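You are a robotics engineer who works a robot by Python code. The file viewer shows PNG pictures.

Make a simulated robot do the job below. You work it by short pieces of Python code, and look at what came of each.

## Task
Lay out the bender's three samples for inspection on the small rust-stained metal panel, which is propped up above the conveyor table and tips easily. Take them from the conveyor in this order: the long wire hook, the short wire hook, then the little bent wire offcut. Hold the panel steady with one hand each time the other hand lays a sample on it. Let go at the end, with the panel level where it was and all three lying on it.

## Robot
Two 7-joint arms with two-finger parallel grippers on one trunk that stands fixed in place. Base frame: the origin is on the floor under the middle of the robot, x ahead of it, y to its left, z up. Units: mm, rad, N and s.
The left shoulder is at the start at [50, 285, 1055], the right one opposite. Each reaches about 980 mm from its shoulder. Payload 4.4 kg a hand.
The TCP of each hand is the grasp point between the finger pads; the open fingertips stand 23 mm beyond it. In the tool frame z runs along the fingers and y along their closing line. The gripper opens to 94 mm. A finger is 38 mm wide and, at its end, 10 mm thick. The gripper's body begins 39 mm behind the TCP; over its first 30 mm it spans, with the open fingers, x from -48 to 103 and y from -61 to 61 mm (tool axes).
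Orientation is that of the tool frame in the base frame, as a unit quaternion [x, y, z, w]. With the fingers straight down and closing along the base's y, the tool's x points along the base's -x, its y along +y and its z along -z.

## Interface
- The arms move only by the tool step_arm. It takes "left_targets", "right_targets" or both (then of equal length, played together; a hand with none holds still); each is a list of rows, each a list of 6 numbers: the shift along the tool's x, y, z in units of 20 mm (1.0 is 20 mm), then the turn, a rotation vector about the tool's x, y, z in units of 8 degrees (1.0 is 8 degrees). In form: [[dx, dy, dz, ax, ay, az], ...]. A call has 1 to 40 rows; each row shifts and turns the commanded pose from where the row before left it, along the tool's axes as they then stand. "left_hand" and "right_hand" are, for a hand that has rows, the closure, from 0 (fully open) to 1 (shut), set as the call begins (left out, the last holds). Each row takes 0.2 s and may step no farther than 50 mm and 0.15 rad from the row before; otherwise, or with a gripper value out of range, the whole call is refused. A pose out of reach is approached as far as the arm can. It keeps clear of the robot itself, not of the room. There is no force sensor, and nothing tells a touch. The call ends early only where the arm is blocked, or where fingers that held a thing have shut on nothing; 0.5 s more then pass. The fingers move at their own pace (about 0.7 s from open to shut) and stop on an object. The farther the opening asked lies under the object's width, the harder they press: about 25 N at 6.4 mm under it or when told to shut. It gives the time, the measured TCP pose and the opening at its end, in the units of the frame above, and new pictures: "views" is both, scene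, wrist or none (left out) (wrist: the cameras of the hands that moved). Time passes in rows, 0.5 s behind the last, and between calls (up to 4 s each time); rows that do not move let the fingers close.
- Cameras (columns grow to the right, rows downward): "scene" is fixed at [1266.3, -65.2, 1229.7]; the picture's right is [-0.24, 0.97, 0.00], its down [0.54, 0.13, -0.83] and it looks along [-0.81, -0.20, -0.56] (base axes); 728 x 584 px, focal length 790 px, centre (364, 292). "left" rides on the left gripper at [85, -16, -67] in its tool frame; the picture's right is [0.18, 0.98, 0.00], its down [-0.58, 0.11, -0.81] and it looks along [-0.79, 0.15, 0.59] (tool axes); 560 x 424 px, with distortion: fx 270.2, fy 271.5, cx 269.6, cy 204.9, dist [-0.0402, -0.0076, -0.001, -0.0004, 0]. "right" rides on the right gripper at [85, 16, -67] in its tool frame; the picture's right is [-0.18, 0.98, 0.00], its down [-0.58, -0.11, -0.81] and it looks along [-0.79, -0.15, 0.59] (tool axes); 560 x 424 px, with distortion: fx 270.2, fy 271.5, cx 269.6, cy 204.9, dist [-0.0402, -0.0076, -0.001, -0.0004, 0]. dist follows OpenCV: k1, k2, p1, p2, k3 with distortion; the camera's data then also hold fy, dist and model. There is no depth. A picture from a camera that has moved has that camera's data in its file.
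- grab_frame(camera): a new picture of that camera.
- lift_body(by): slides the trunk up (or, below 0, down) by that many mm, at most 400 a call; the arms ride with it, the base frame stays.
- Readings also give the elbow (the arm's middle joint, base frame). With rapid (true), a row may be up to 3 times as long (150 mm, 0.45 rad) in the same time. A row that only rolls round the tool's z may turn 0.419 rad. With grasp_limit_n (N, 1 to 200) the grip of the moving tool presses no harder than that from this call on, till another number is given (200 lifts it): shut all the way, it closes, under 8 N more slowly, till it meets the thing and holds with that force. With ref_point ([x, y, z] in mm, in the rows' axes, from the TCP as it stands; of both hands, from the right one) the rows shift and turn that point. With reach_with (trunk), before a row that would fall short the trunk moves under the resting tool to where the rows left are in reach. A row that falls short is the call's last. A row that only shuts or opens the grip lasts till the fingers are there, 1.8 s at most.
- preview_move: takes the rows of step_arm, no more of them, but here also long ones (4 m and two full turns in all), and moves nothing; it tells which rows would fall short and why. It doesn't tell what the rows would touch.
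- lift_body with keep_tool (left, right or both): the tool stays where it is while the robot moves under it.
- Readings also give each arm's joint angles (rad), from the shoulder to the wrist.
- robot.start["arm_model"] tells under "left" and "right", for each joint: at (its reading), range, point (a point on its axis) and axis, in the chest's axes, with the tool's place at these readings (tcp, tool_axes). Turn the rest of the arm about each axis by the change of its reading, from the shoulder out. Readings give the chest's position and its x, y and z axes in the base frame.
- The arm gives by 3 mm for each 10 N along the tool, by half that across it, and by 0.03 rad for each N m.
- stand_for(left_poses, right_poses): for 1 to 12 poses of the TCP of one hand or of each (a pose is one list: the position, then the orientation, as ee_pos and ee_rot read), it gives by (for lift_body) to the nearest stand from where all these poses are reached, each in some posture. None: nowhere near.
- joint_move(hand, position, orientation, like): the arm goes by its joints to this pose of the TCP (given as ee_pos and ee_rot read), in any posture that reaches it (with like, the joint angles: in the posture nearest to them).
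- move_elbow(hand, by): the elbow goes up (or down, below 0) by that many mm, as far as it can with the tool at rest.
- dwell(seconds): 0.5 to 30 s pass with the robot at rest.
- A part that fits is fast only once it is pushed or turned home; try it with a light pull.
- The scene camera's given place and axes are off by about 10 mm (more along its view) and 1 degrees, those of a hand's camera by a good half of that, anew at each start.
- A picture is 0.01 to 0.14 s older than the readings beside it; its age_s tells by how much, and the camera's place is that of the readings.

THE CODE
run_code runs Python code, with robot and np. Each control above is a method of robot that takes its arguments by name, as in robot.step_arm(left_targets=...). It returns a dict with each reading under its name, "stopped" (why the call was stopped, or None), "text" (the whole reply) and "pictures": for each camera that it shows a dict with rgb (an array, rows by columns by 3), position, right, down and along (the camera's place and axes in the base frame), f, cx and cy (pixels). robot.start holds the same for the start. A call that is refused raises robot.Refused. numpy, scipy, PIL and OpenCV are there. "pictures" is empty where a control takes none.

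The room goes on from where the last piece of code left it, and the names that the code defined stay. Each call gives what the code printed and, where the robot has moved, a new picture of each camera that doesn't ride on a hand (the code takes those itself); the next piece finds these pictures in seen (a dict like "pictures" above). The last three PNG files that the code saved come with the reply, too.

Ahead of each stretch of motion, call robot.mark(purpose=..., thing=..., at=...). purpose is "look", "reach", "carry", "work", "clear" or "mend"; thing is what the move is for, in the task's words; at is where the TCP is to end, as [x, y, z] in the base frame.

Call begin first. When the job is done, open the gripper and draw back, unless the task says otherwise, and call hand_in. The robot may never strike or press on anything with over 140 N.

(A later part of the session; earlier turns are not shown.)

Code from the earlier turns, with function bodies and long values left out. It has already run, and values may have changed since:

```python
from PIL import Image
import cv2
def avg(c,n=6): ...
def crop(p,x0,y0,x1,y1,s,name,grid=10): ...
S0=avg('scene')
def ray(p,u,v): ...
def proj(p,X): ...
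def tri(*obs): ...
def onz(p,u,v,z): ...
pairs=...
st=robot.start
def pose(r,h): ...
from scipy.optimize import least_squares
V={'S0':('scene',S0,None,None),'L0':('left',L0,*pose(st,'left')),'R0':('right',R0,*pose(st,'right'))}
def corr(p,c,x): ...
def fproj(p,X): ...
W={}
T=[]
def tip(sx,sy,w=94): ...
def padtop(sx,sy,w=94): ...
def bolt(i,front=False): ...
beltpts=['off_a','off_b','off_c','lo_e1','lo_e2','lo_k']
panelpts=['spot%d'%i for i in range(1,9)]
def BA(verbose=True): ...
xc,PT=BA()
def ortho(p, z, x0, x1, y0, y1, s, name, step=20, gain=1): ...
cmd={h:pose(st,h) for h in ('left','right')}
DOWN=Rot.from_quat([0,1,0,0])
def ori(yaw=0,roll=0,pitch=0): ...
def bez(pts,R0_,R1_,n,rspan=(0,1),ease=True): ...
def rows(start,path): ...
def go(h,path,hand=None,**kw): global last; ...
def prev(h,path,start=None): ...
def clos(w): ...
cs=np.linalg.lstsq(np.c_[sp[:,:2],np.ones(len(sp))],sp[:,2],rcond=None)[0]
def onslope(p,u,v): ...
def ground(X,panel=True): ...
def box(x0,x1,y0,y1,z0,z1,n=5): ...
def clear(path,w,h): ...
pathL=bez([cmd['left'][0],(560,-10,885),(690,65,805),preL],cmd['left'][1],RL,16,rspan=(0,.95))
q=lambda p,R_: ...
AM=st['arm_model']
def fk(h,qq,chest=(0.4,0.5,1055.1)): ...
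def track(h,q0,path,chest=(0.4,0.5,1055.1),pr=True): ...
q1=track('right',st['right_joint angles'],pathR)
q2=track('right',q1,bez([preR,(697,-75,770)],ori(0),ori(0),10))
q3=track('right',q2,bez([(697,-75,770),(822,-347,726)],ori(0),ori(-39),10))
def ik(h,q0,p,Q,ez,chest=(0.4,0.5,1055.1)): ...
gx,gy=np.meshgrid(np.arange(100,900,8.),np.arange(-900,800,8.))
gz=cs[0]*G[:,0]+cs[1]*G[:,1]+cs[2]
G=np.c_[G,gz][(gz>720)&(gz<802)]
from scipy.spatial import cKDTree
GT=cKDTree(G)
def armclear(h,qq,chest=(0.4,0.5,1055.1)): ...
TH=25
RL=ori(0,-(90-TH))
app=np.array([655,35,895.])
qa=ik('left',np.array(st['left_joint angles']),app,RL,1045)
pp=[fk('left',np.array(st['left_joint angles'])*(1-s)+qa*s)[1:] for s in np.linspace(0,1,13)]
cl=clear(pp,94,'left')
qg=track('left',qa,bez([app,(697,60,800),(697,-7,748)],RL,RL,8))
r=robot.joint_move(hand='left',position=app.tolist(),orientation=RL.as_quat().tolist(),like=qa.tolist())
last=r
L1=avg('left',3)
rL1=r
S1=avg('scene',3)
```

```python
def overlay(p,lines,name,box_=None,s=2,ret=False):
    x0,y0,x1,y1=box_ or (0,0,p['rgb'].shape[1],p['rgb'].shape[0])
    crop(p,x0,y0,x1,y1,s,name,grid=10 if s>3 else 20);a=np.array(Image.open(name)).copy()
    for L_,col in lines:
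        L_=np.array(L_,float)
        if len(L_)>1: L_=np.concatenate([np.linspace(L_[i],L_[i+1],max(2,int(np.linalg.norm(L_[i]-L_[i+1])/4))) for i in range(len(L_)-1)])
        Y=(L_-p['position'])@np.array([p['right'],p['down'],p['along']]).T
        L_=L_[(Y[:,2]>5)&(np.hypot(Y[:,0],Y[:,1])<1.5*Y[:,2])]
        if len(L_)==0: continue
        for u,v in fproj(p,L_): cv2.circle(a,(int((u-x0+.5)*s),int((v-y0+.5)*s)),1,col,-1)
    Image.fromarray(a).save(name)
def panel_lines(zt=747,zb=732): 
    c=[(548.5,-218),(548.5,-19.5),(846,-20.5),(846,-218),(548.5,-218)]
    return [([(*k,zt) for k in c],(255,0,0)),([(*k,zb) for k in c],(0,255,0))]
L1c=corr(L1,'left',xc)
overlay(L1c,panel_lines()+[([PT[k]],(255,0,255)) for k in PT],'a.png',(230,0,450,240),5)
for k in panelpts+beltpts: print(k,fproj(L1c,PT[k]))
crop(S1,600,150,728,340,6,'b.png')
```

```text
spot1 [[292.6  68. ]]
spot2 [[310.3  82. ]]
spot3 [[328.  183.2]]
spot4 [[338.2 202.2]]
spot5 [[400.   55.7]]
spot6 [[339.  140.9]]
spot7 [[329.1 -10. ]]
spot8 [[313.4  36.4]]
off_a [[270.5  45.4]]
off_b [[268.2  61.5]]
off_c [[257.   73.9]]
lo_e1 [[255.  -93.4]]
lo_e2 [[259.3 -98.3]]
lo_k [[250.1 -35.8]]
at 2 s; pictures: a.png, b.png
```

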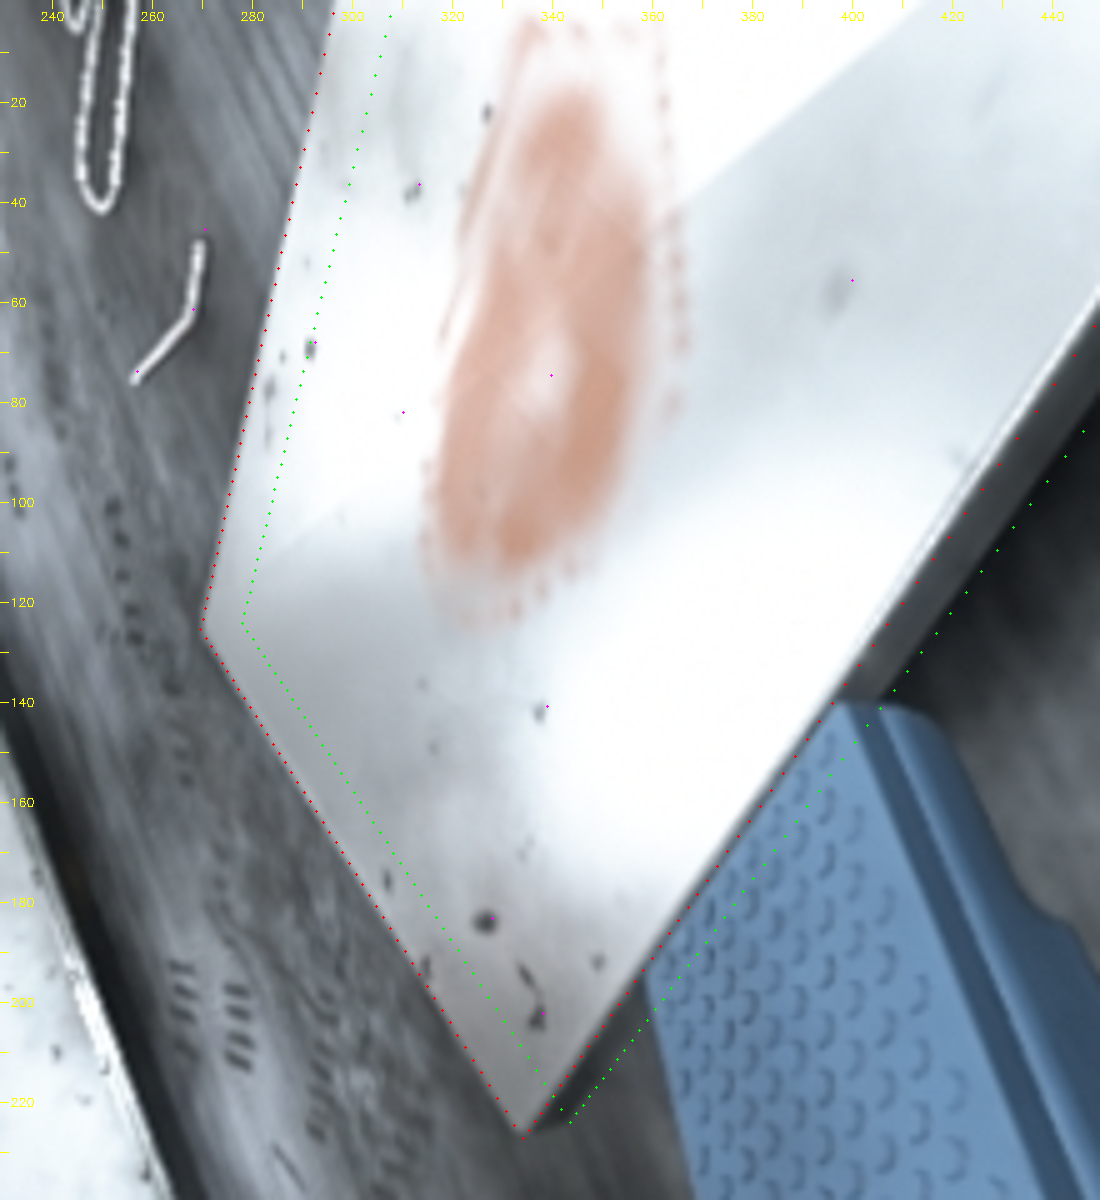

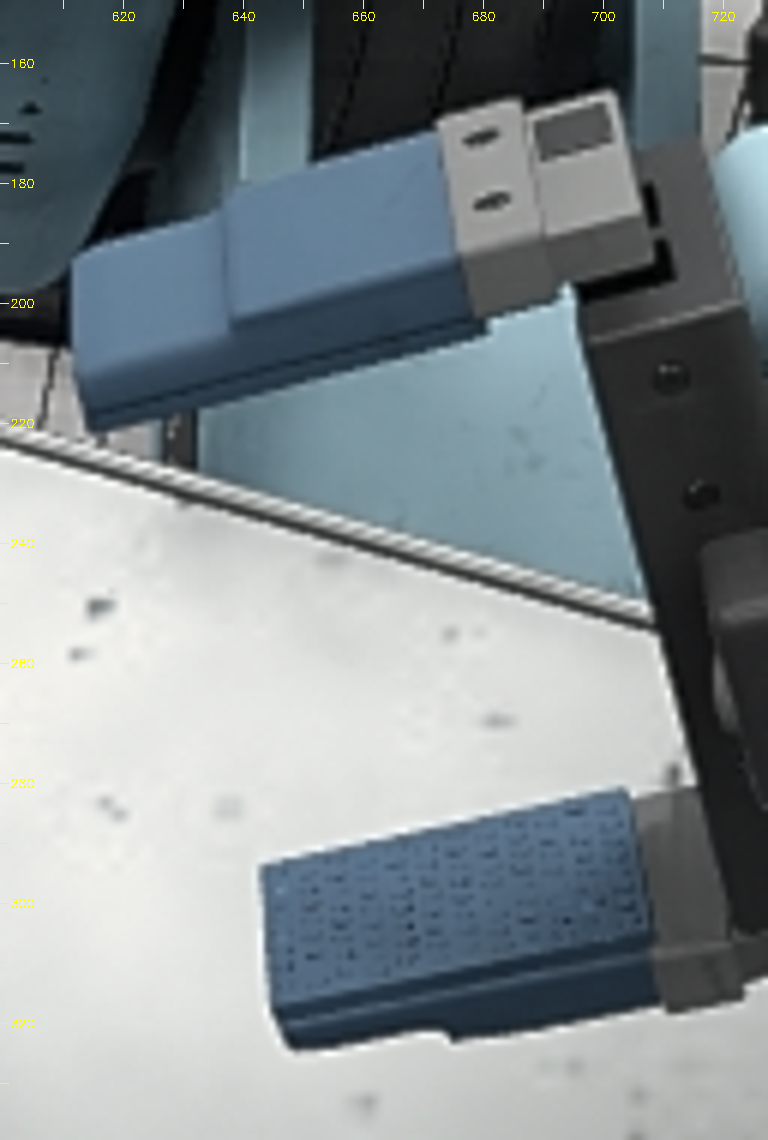

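```python
pL1=pose(rL1,'left');V['L1']=('left',L1,*pL1)
for k,uv in dict(spot1=(291.5,69.5),spot2=(309,83),spot3=(326.7,184),spot4=(336.8,202.8),spot5=(397,58),spot6=(337.5,142.3),spot8=(312,38),off_a=(269.3,48),off_b=(267.3,63.5),off_c=(256,76)).items(): W[k]['L1']=uv
for f,uv,s in [(bolt(0,True),(711.2,212.3),.6),(bolt(1,True),(716.2,231.7),.6),(tip(-1,-1),(614.3,221.3),.8),(tip(1,1),(642.7,293.7),.8),(tip(-1,1),(644.7,316.7),.8),(padtop(1,1),(703.8,280.8),.8),(padtop(-1,-1),(681,205),.8)]: T.append(('S0',pL1,f,uv,s))
xc,PT=BA()
S0c=corr(S0,'scene',xc)
for n,uv in dict(NR=(388,291),NL=(570,316),FR=(308.5,487),FL=(554,534.5)).items(): print(n,onz(S0c,*uv,xc[28]))
preL=np.array([697,18,760.5])
path=bez([cmd['left'][0],(690,42,830),(697,34,775),preL],RL,RL,9);print(clear(path,40,'left'))
r=go('left',path,clos(40))
L2=avg('left',3);rL2=r;S2=avg('scene',3)
overlay(corr(L2,'left',xc),panel_lines(xc[28],xc[28]-15),'a.png')
crop(S2,540,300,728,500,5,'b.png')
```

```text
rms 0.5698781042175742 2.271385499205797
[[ 0.99 -5.05 -7.18 -0.03 -0.14 -0.18]
 [-2.84 -0.77  4.04 -0.72 -0.55  0.11]
 [-2.97 -2.27 -2.59 -0.03  0.19  0.32]]
[[1.57 1.23 1.13 0.09 0.09 0.06]
 [0.17 0.4  0.37 0.08 0.07 0.08]
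 [0.16 0.41 0.39 0.1  0.08 0.07]]
g [ 18.27  22.48  26.12  21.62  39.4  -48.58 -28.28 -26.16   0.91]
z [706.2  747.39] [0.63 0.4 ]
NR [ 550.  -217.5  747.4]
NL [548.8 -18.5 747.4]
FR [ 846.8 -216.6  747.4]
FL [846.  -20.1 747.4]
[(149, 142), (137, 144), (119, 130), (98, 109), (75, 86), (52, 64), (34, 46), (22, 34), (18, 30)]
t 4.6 stopped None pos [698.1  18.3 760.5] err [1.1 0.3 0. ] rot err deg [-0.25  0.13 -0.22]
widths 40.2 93.8 elbow [417.6, 439.1, 915.7] q [1.211, 0.415, -1.529, 1.211, 2.456, -0.749, 0.161] chest [0.4, 0.6, 1054.9] L [698.1, 18.3, 760.5]
at 5 s; pictures: scene, a.png, b.png
```

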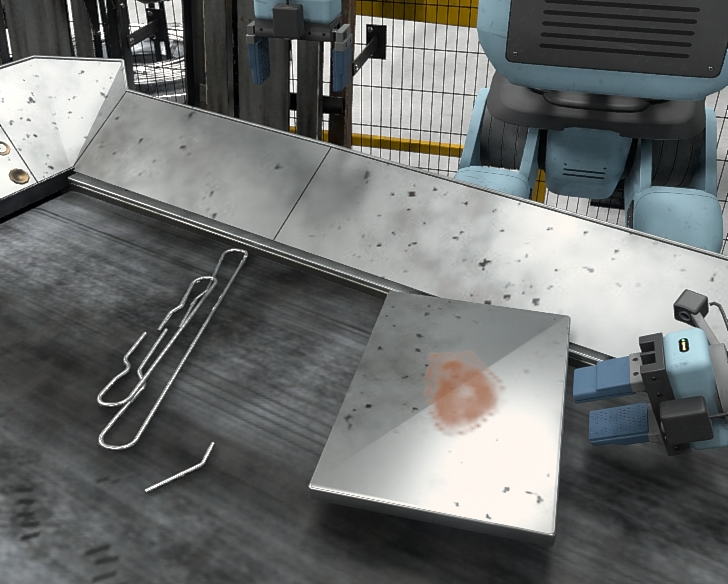

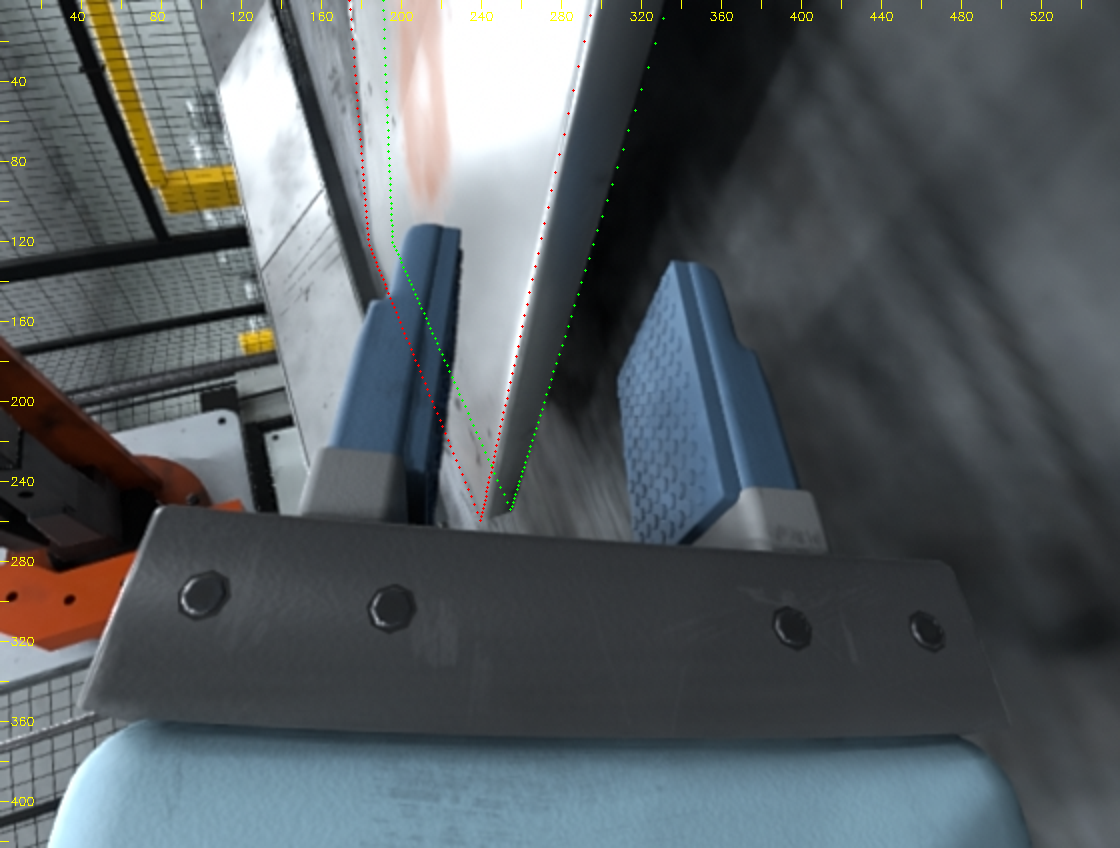

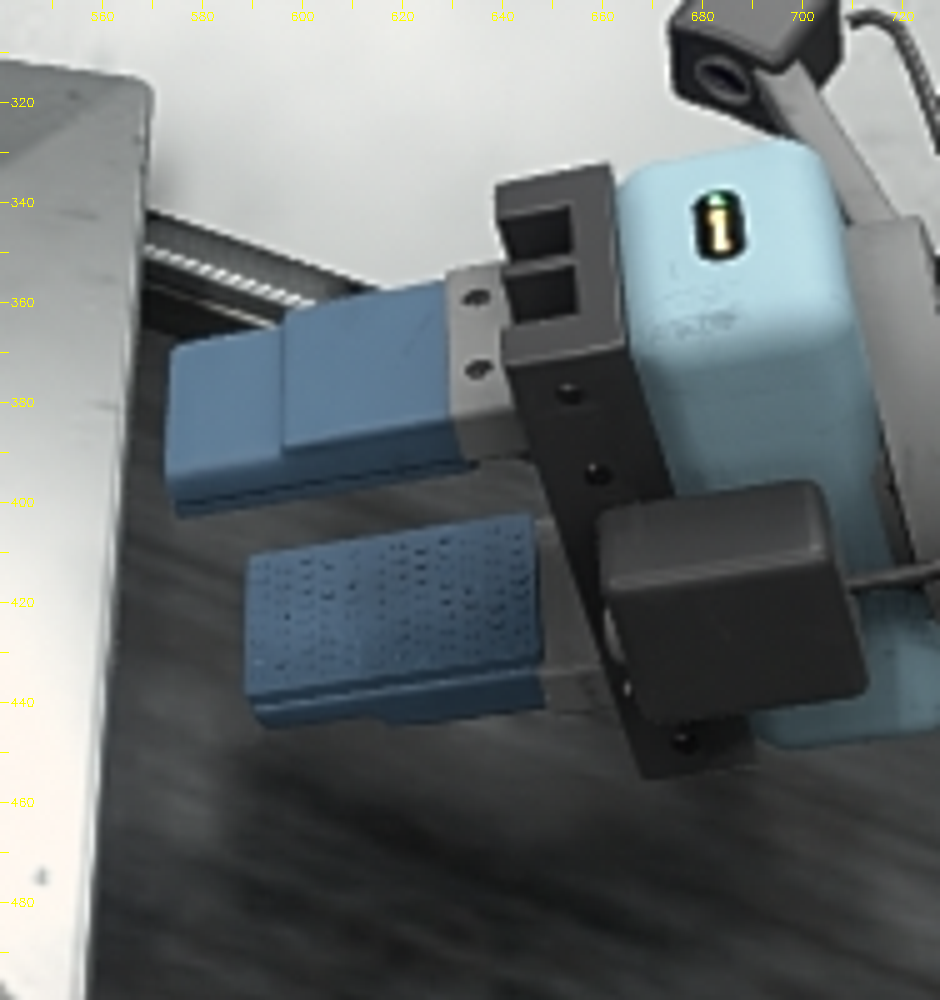

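```python
gL=np.array([697,-7.5,748.2])
print('now',armclear('left',last['left_joint angles']),fk('left',last['left_joint angles'])[0])
qg=track('left',last['left_joint angles'],bez([preL,gL],RL,RL,4));print('grasp clear',armclear('left',qg))
L2c=corr(L2,'left',xc);b=dict(L2c);b['rgb']=(255*(L2['rgb']/255.)**.55).astype(np.uint8)
p,Rr=pose(last,'left');g=xc[18:27]
overlay(b,panel_lines(747.4,732.4)+[([p+Rr.apply(tip(sx,sy,40.2)(g))],(255,0,255)) for sx in(1,-1) for sy in (1,-1)],'a.png',(170,0,410,280),4)
for sx,sy in((1,1),(-1,1),(-1,-1)): print(sx,sy,fproj(S0c,p+Rr.apply(tip(sx,sy,40.2)(g))))
b=dict(S0c);b['rgb']=(255*(S0['rgb']/255.)**.55).astype(np.uint8)
overlay(b,panel_lines(747.4,732.4),'b.png',(290,470,580,584),5)
```

```text
now 76 [[  50.4  209.9 1055.1]
 [  50.4  285.5 1055.1]
 [ 158.3  336.3 1014.5]
 [ 418.   436.5  917.7]
 [ 516.8  359.2  885.6]
 [ 698.5  165.   828.5]
 [ 698.2  115.1  805.4]]
[1.2, 0.36, -1.54, 1.18, 2.45, -0.72, 0.16] elbow [423.1 416.  910.8] wrist [697.  139.3 816.7] err 0.0
grasp clear 70
1 1 [[590.1 411.8]]
-1 1 [[589.3 438.6]]
-1 -1 [[575.7 403.5]]
at 5 s; pictures: a.png, b.png
```

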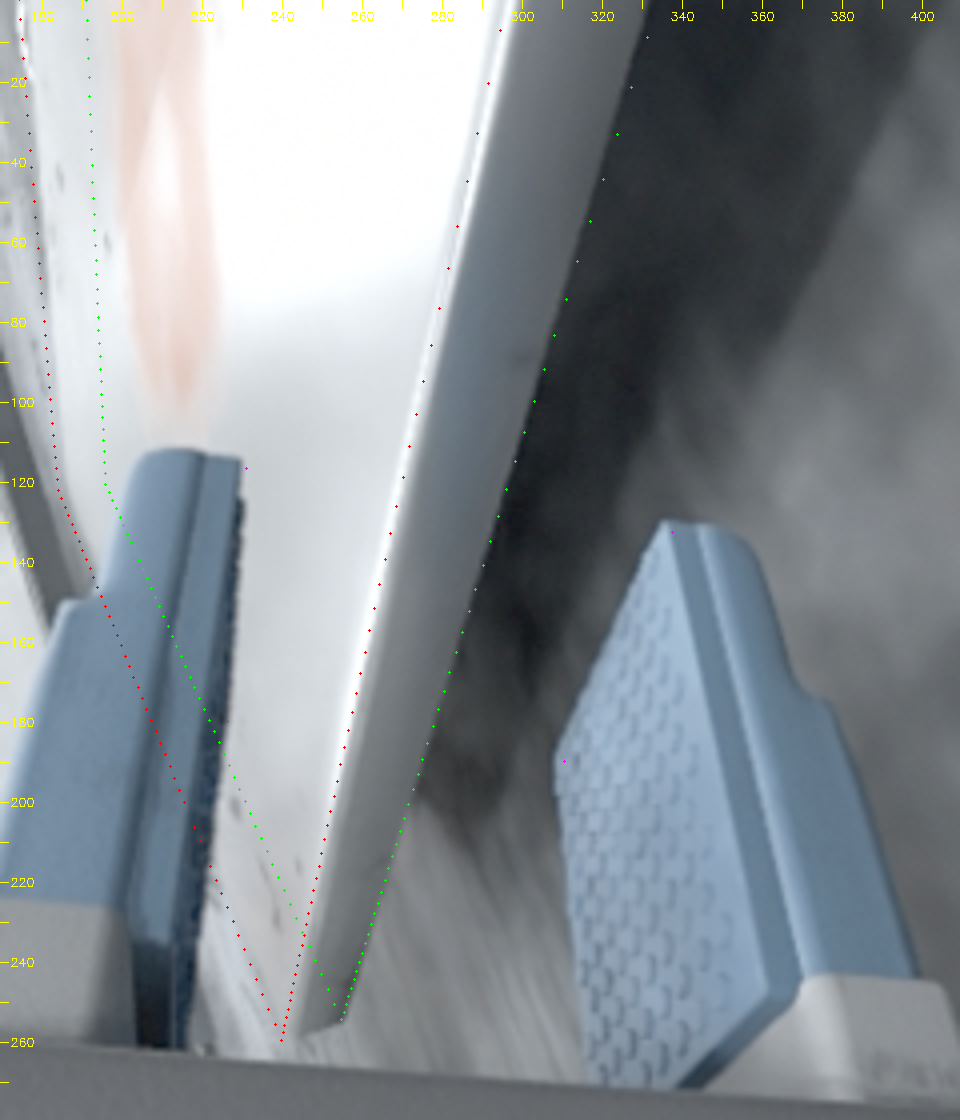

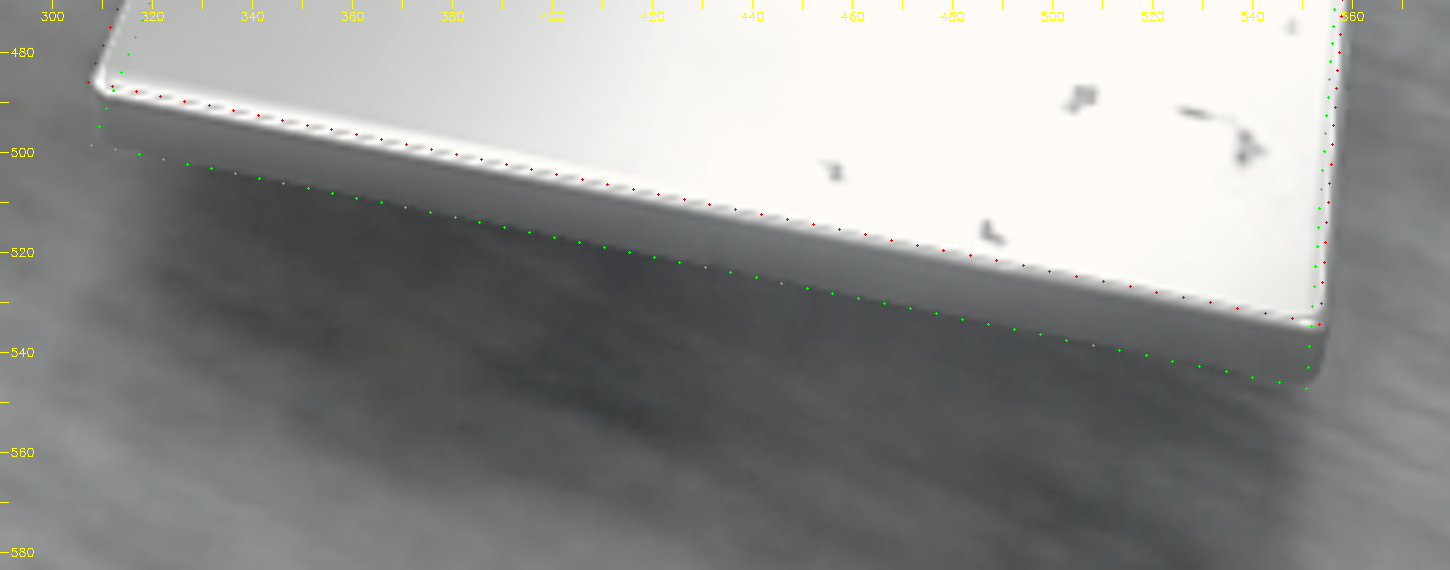

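```python
r=go('left',bez([preL,gL],RL,RL,4))
if r['stopped'] is None and np.linalg.norm(pose(r,'left')[0][1:]-gL[1:])<1.2:
    robot.mark(purpose='work',thing='rust-stained metal panel (hold it steady)',at=gL.tolist())
    r=go('left',[cmd['left']],1.0,grasp_limit_n=7.5)
L3=avg('left',3);S3=avg('scene',3)
overlay(corr(L3,'left',xc),panel_lines(747.4,732.4),'a.png')
overlay(corr(S3,'scene',xc),panel_lines(747.4,732.4),'b.png',(290,270,728,570),3)
```

```text
t 5.7 stopped None pos [696.9  -8.1 747.6] err [-0.1 -0.6 -0.6] rot err deg [-0.25  0.13 -0.22]
widths 40.2 93.8 elbow [420.9, 416.4, 907.4] q [1.192, 0.363, -1.525, 1.173, 2.438, -0.733, 0.162] chest [0.4, 0.5, 1054.9] L [696.9, -8.1, 747.6]
t 7.7 stopped None pos [697.   -7.9 747.7] err [ 0.  -0.4 -0.5] rot err deg [-0.35  0.29 -0.18]
widths 18.0 93.8 elbow [421.9, 414.5, 907.3] q [1.192, 0.365, -1.524, 1.173, 2.44, -0.733, 0.164] chest [0.4, 0.5, 1054.9] L [697.0, -7.9, 747.7]
at 8 s; pictures: scene, a.png, b.png
```

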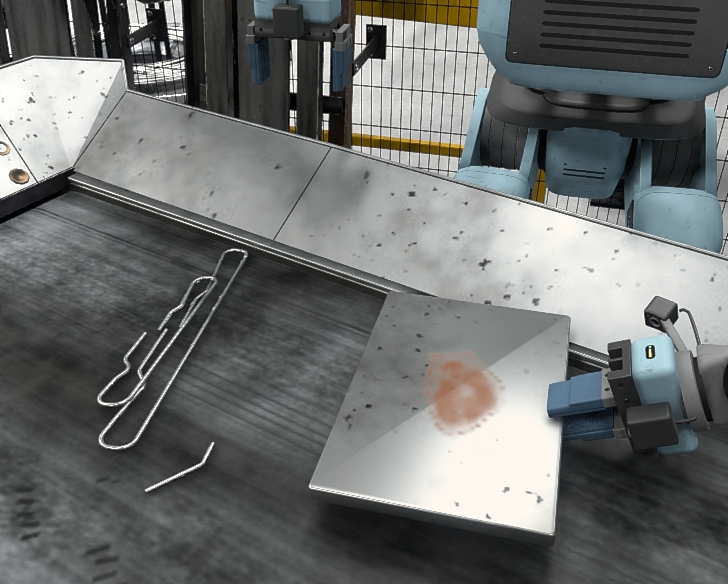

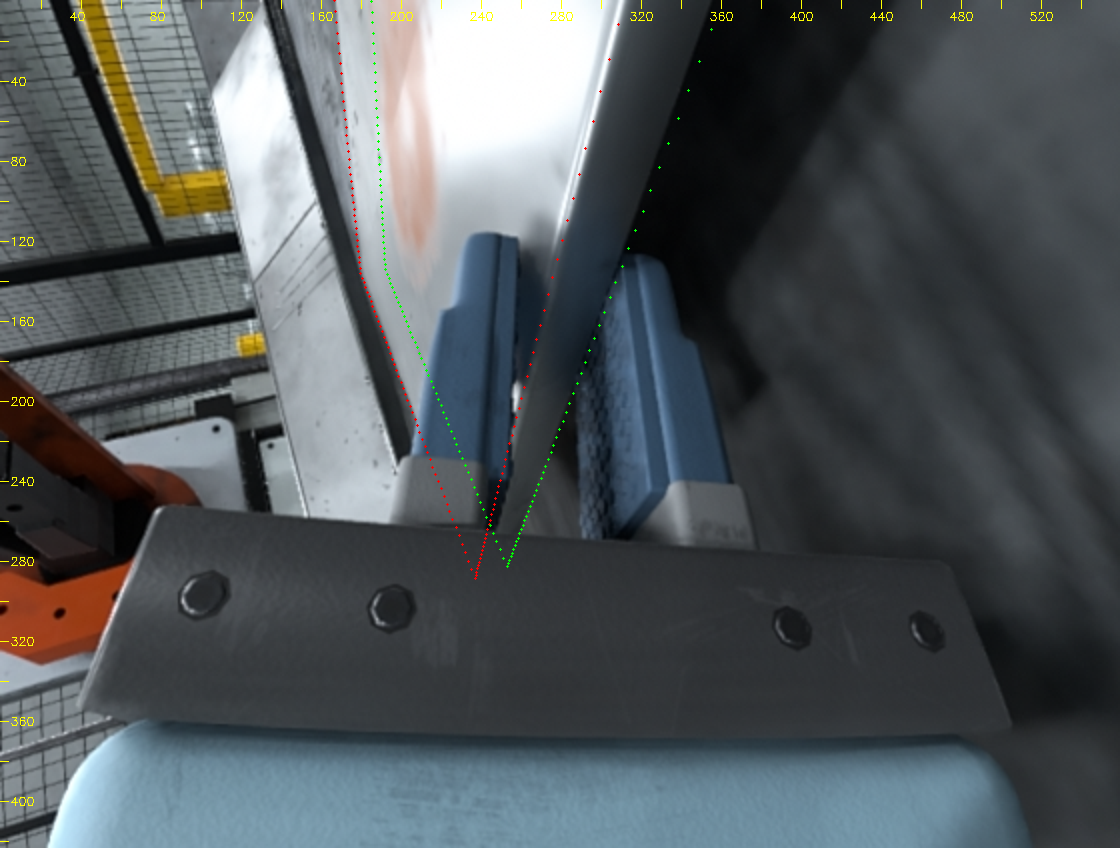

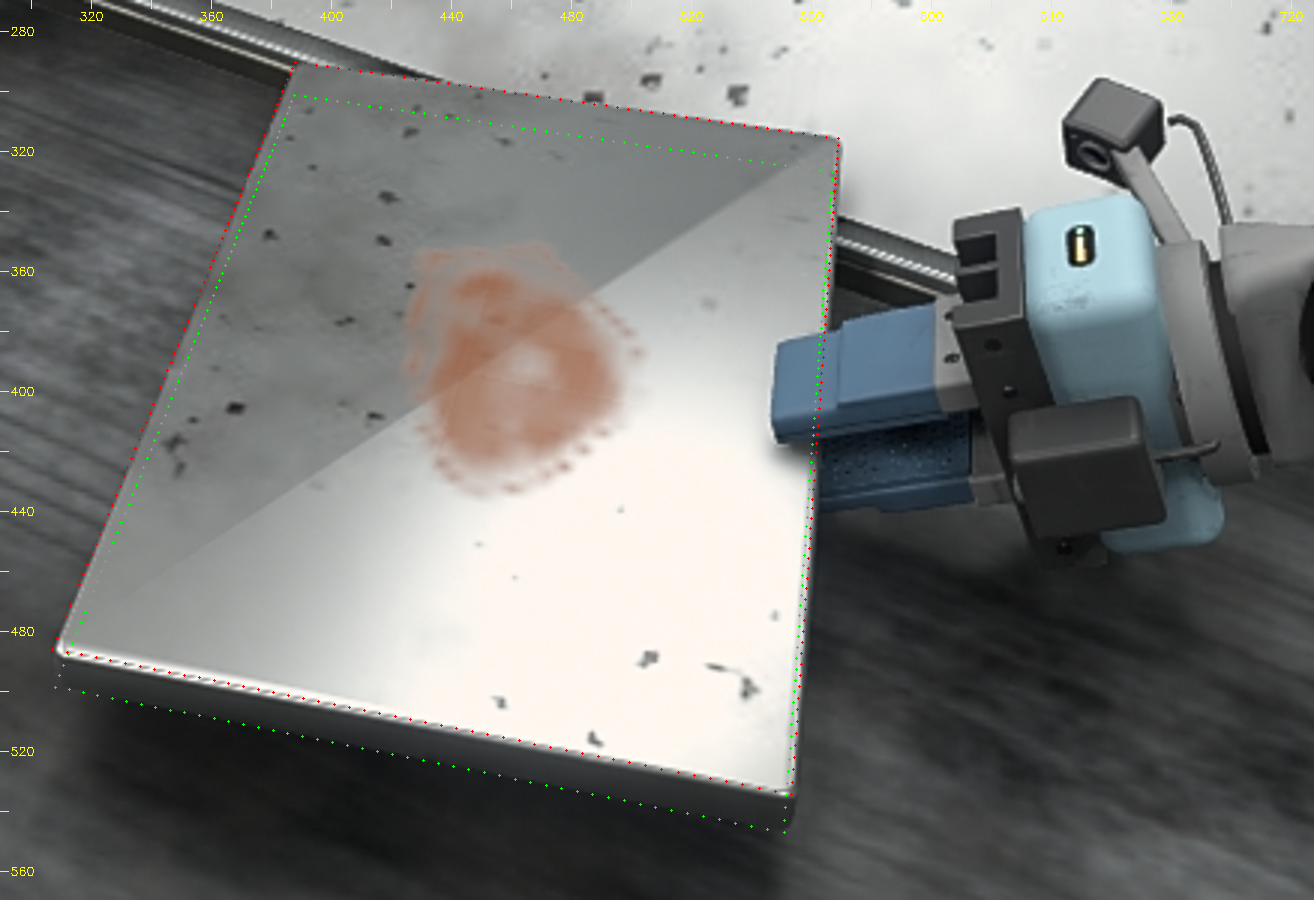

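```python
qR0=np.array(last['right_joint angles'])
appR=np.array([610,-414,850.]);RG=ori(3.4)
def seq(qa,app):
    o=[];qq=qa;p,Rr=app,RG
    for nm,t,R_ in [('long',(625,-416,727),RG),('tilt',(645,-385,745),ori(3.4,20)),('pl',(697,-75,772),ori(0)),('sh',(655,-455,727),ori(0)),('ps',(720,-150,772),ori(0)),('of',(822,-347,727),ori(-39)),('po',(700,-195,772),ori(-12))]:
        qq=track('right',qq,bez([p,t],Rr,R_,6),pr=False);p,Rr=t,R_;o.append((nm,armclear('right',qq),int(fk('right',qq)[0][3,2])))
    return o
print('plain',seq(track('right',qR0,bez([cmd['right'][0],appR],DOWN,RG,8)),appR))
for ez in (980,1040,1100):
    qa=ik('right',qR0,appR,RG,ez);print(ez,qa.round(2).tolist(),fk('right',qa)[0][3],seq(qa,appR))
    pp=[fk('right',qR0*(1-s)+qa*s)[1:] for s in np.linspace(0,1,7)];print([p.round().tolist() for p,_ in pp],clear(pp,94,'right'))
```

```text
[0.87, 0.86, -0.67, 1.68, 1.15, -1.92, 0.49] elbow [ 276.5 -594.7  883.5] wrist [ 610.1 -414.  1012. ] err 0.0
plain [('long', 63, 845), ('tilt', 50, 829), ('pl', 97, 851), ('sh', 82, 860), ('ps', 107, 857), ('of', 145, 901), ('po', 93, 845)]
980 [1.22, 1.02, -1.2, 1.68, 1.4, -1.66, 0.57] [ 275.4 -631.6  980. ] [('long', 155, 937), ('tilt', 144, 924), ('pl', 171, 933), ('sh', 166, 947), ('ps', 176, 939), ('of', 179, 943), ('po', 173, 936)]
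[[340.0, -381.0, 925.0], [387.0, -386.0, 914.0], [434.0, -391.0, 900.0], [480.0, -395.0, 886.0], [525.0, -399.0, 871.0], [568.0, -404.0, 858.0], [610.0, -414.0, 850.0]] [(110, 160), (127, 157), (139, 168), (148, 178), (139, 185), (129, 191), (124, 186)]
1040 [1.51, 1.04, -1.59, 1.68, 1.53, -1.5, 0.58] [ 278.7 -637.2 1040. ] [('long', 209, 997), ('tilt', 197, 982), ('pl', 219, 1000), ('sh', 215, 1003), ('ps', 222, 1003), ('of', 203, 976), ('po', 223, 1005)]
[[340.0, -381.0, 925.0], [386.0, -379.0, 911.0], [432.0, -377.0, 895.0], [478.0, -376.0, 878.0], [523.0, -379.0, 864.0], [567.0, -391.0, 853.0], [610.0, -414.0, 850.0]] [(110, 160), (123, 155), (132, 164), (139, 172), (129, 179), (122, 183), (124, 186)]
1100 [1.79, 1.01, -1.98, 1.68, 1.67, -1.34, 0.58] [ 284.9 -630.6 1100. ] [('long', 246, 1054), ('tilt', 239, 1034), ('pl', 253, 1065), ('sh', 257, 1058), ('ps', 260, 1065), ('of', 225, 1008), ('po', 265, 1073)]
[[340.0, -381.0, 925.0], [385.0, -369.0, 907.0], [430.0, -356.0, 888.0], [475.0, -348.0, 870.0], [520.0, -351.0, 854.0], [565.0, -371.0, 845.0], [610.0, -414.0, 850.0]] [(110, 160), (118, 153), (123, 159), (126, 164), (117, 169), (112, 173), (124, 186)]
at 8 s; pictures: none, as the robot has not moved
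```

```python
appR=np.array([615,-414,835.])
qa=ik('right',qR0,appR,RG,1020)
robot.mark(purpose='reach',thing='long wire hook',at=[626,-416,727])
r=robot.joint_move(hand='right',position=appR.tolist(),orientation=RG.as_quat().tolist(),like=qa.tolist());last=r
print(r['text']);cmd['right']=(appR,RG)
R1=avg('right',3);rR1=r
if r['stopped'] is None:
    cmd['right']=pose(r,'right')
    preR=np.array([626,-416,755.])
    r=go('right',bez([cmd['right'][0],(626,-416,795),preR],cmd['right'][1],RG,6),clos(13))
    R2=avg('right',3);rR2=r;S4=avg('scene',3)
    crop(R1,0,0,560,424,2,'a.png',20);crop(R2,0,0,560,424,2,'b.png',20);crop(S4,85,150,300,460,4,'c.png')
```

```text
t: 10.5
left_ee_pos: [697.1, -7.9, 747.7]
left_ee_rot: [-0.001, 0.842, -0.54, -0.003]
left_width: 17.9
left_joint angles: [1.19, 0.363, -1.524, 1.173, 2.44, -0.733, 0.162]
left_elbow: [421.9, 414.5, 907.3]
right_ee_pos: [615.6, -413.8, 835.5]
right_ee_rot: [-0.028, 1.0, 0.002, -0.001]
right_width: 93.8
right_joint angles: [1.391, 1.026, -1.463, 1.66, 1.48, -1.531, 0.571]
right_elbow: [278.0, -634.6, 1015.8]
trunk travel left (down, up): [-134.0, 430.0]
chest position: [0.4, 0.6, 1055.3]
chest axes: [[1.0, 0.0, 0.0], [0.0, 1.0, -0.0001], [0.0, 0.0001, 1.0]]
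t 12.2 stopped None pos [ 627.1 -416.7  754.6] err [ 1.1 -0.7 -0.4] rot err deg [-0.12  0.23 -0.08]
widths 17.9 12.7 elbow [291.1, -623.1, 981.0] q [1.276, 0.979, -1.487, 1.573, 1.405, -1.414, 0.541] chest [0.4, 0.5, 1055.3] L [697.1, -7.9, 747.7]
at 12 s; pictures: scene, a.png, b.png, c.png
```

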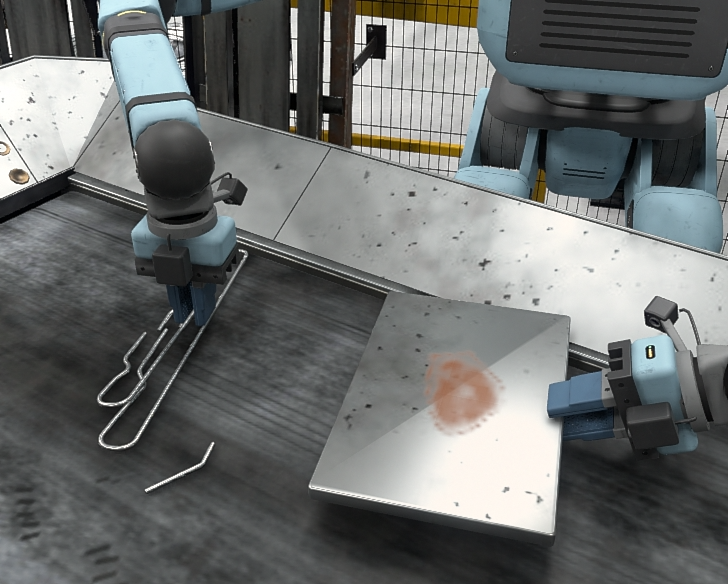

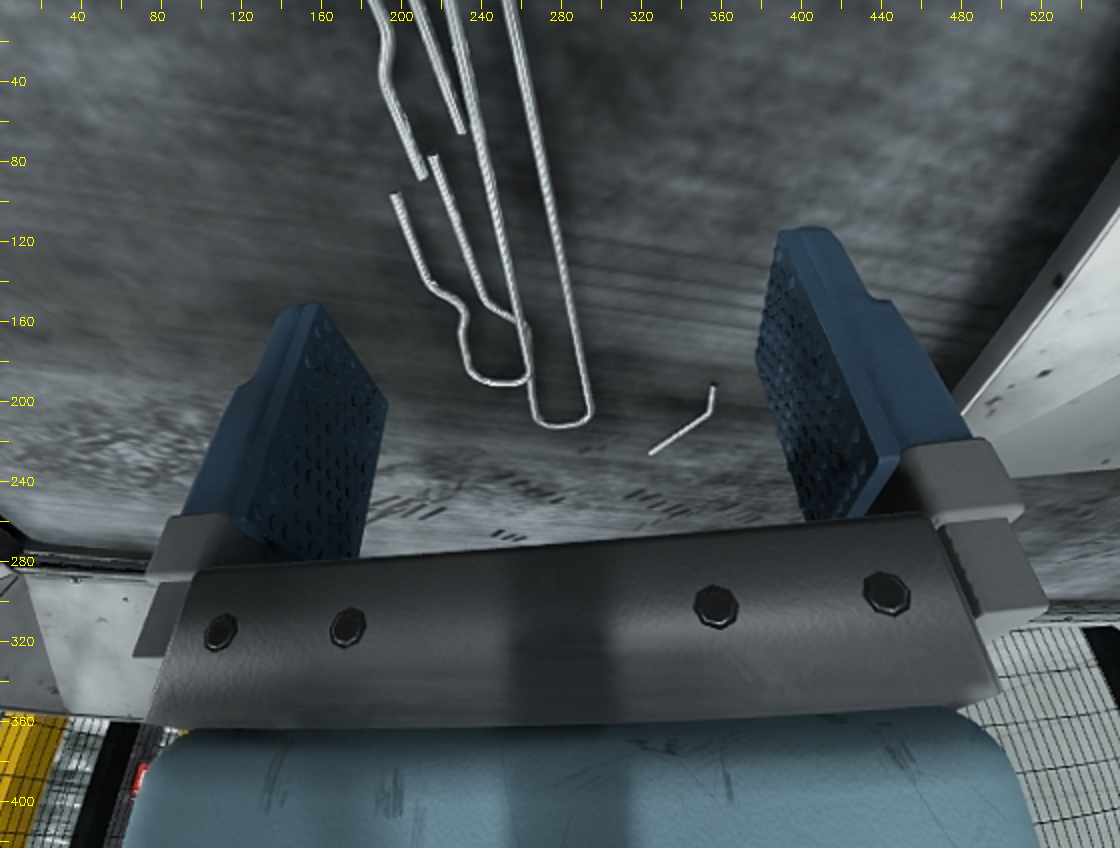

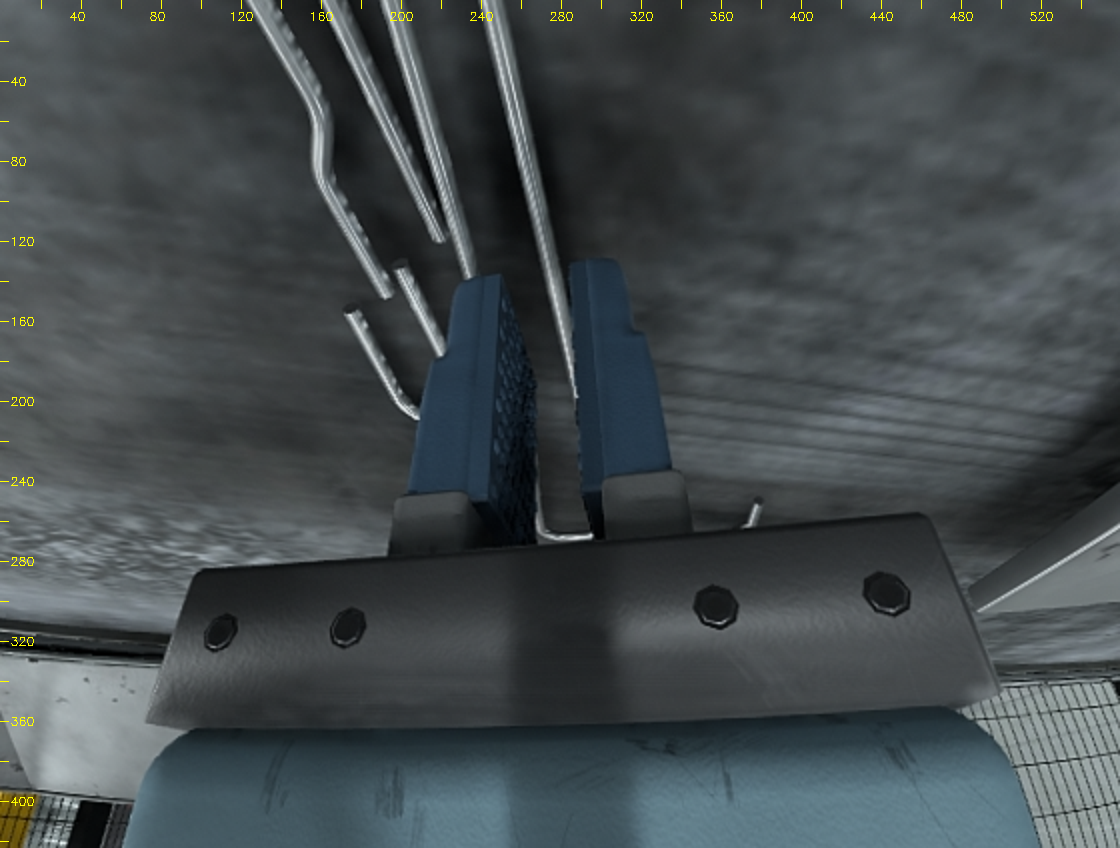

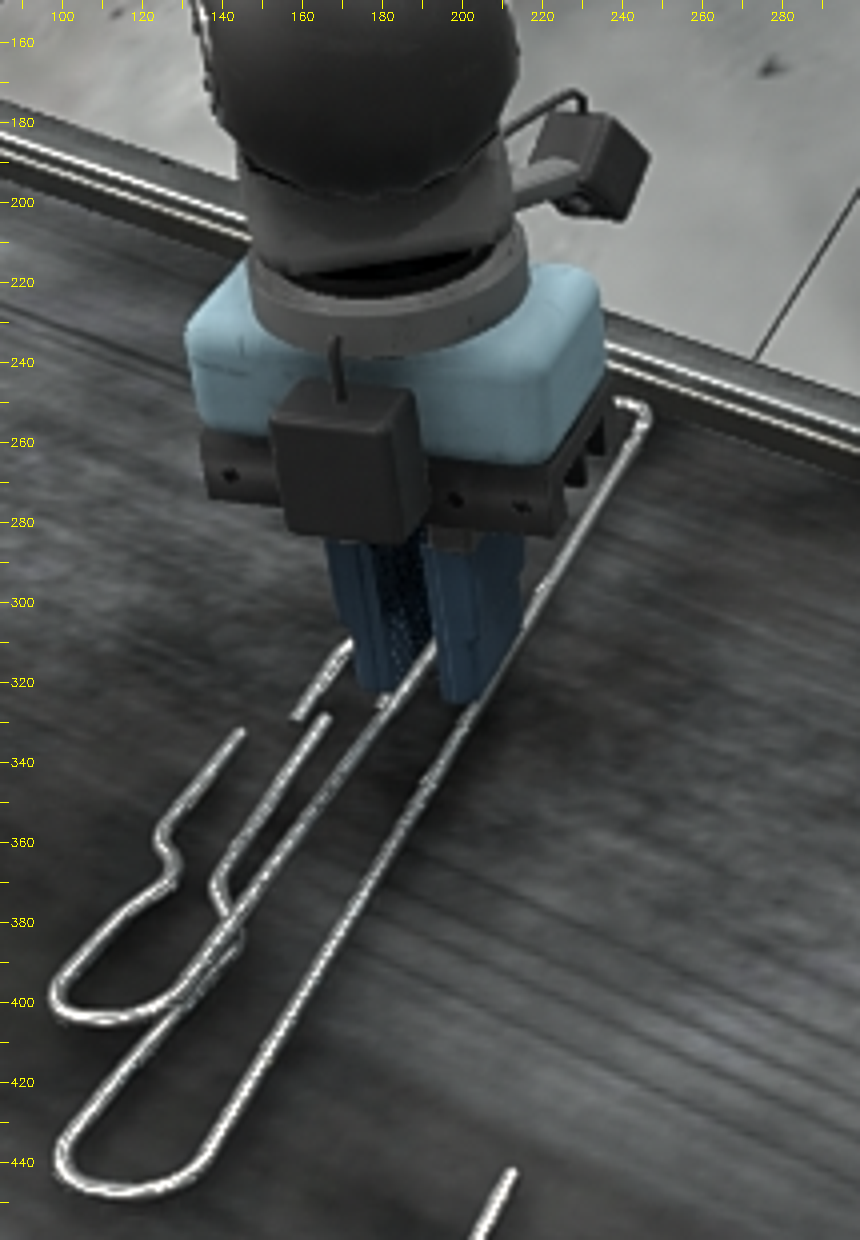

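```python
pR1=pose(rR1,'right');pR2=pose(rR2,'right');V['R1']=('right',R1,*pR1);V['R2']=('right',R2,*pR2)
for k,uv in dict(sh_e1=(197,96.5),sh_e2=(210.5,87.5),lo_e1=(215.8,77.3),lo_e2=(229.8,65.3),off_a=(356,191.5),off_b=(354,205.5),off_c=(324.3,226),lo_k=(242.5,150)).items(): W[k]['R1']=uv
for k,uv in dict(sh_e1=(175.3,154.5),sh_e2=(192.5,146),lo_e1=(200,131),lo_e2=(218.8,118),off_a=(378.5,249.5)).items(): W[k]['R2']=uv
for f,uv,s in [(bolt(0,True),(142,268.3),.6),(bolt(2,True),(198.3,274.3),.6),(bolt(3,True),(214.8,276),.6),(tip(-1,-1,12.7),(181.3,322.5),.8),(tip(-1,1,12.7),(195,324.7),.8)]: T.append(('S0',pR2,f,uv,s))
for f,uv in [(tip(1,-1,12.7),(249,136.5)),(tip(1,1,12.7),(284,131))]: T.append(('R2',pR2,f,uv,.7))
pL2=pose(rL2,'left')
for f,uv,s in [(bolt(0,True),(653.3,378.3),.6),(bolt(1,True),(659,394.5),.6),(bolt(3,True),(676.3,448),.6),(tip(1,1,40.2),(589,410.7),.8),(tip(-1,1,40.2),(588.5,438.5),.8),(tip(-1,-1,40.2),(574.8,403),.8)]: T.append(('S0',pL2,f,uv,s))
xc,PT=BA();S0c=corr(S0,'scene',xc);R1c=corr(R1,'right',xc);R2c=corr(R2,'right',xc)
for k in pairs: print(k,PT[k],fproj(R1c,PT[k]),fproj(R2c,PT[k]))
zw=xc[27]
a=[ortho(c,zw,560,720,-490,-390,5,None,10) for c in (S0c,R1c,R2c)]
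Image.fromarray(np.hstack(a)).save('a.png')
overlay(R2c,[([PT[k]],(255,0,255)) for k in pairs],'b.png',(150,60,330,220),6)
overlay(R1c,[([PT[k]],(255,0,255)) for k in pairs],'c.png',(180,50,370,240),6)
```

```text
rms 0.7525745711671319 2.63336780339489
[[-0.82 -2.63 -8.11  0.1   0.03 -0.37]
 [-3.07 -0.02  3.78 -0.54 -0.37  0.32]
 [-2.94 -1.13 -2.84  0.37  0.2   0.42]]
[[1.1  0.86 0.62 0.06 0.07 0.03]
 [0.14 0.32 0.3  0.06 0.05 0.07]
 [0.12 0.3  0.31 0.06 0.05 0.06]]
g [ 18.39  22.29  25.73  21.68  39.47 -49.12 -28.96 -26.14   0.91]
z [703.37 746.37] [0.38 0.32]
off_a [ 779.7 -333.5  703.4] [[356.6 191.7]] [[377.9 249.8]]
off_b [ 806.7 -332.6  703.4] [[354.6 205.4]] [[373.8 261.8]]
off_c [ 850.  -367.9  703.3] [[324.7 226.1]] [[336.4 279.4]]
sh_e1 [ 638.  -476.   704.3] [[197.5  96.1]] [[174.6 155.1]]
sh_e2 [ 631.3 -462.5  706.2] [[211.   87.4]] [[192.  146.2]]
lo_e1 [ 624.9 -456.6  703.4] [[216.6  76.4]] [[199.2 132.3]]
lo_e2 [ 617.6 -443.8  703.4] [[230.8  64.6]] [[218.4 118.4]]
sh_k [ 581.1 -458.3  706.9] [[194.3  13.5]] [[159.2  53. ]]
lo_k [ 699.5 -452.2  703.3] [[242.4 150.1]] [[237.6 211.3]]
at 12 s; pictures: a.png, b.png, c.png
```

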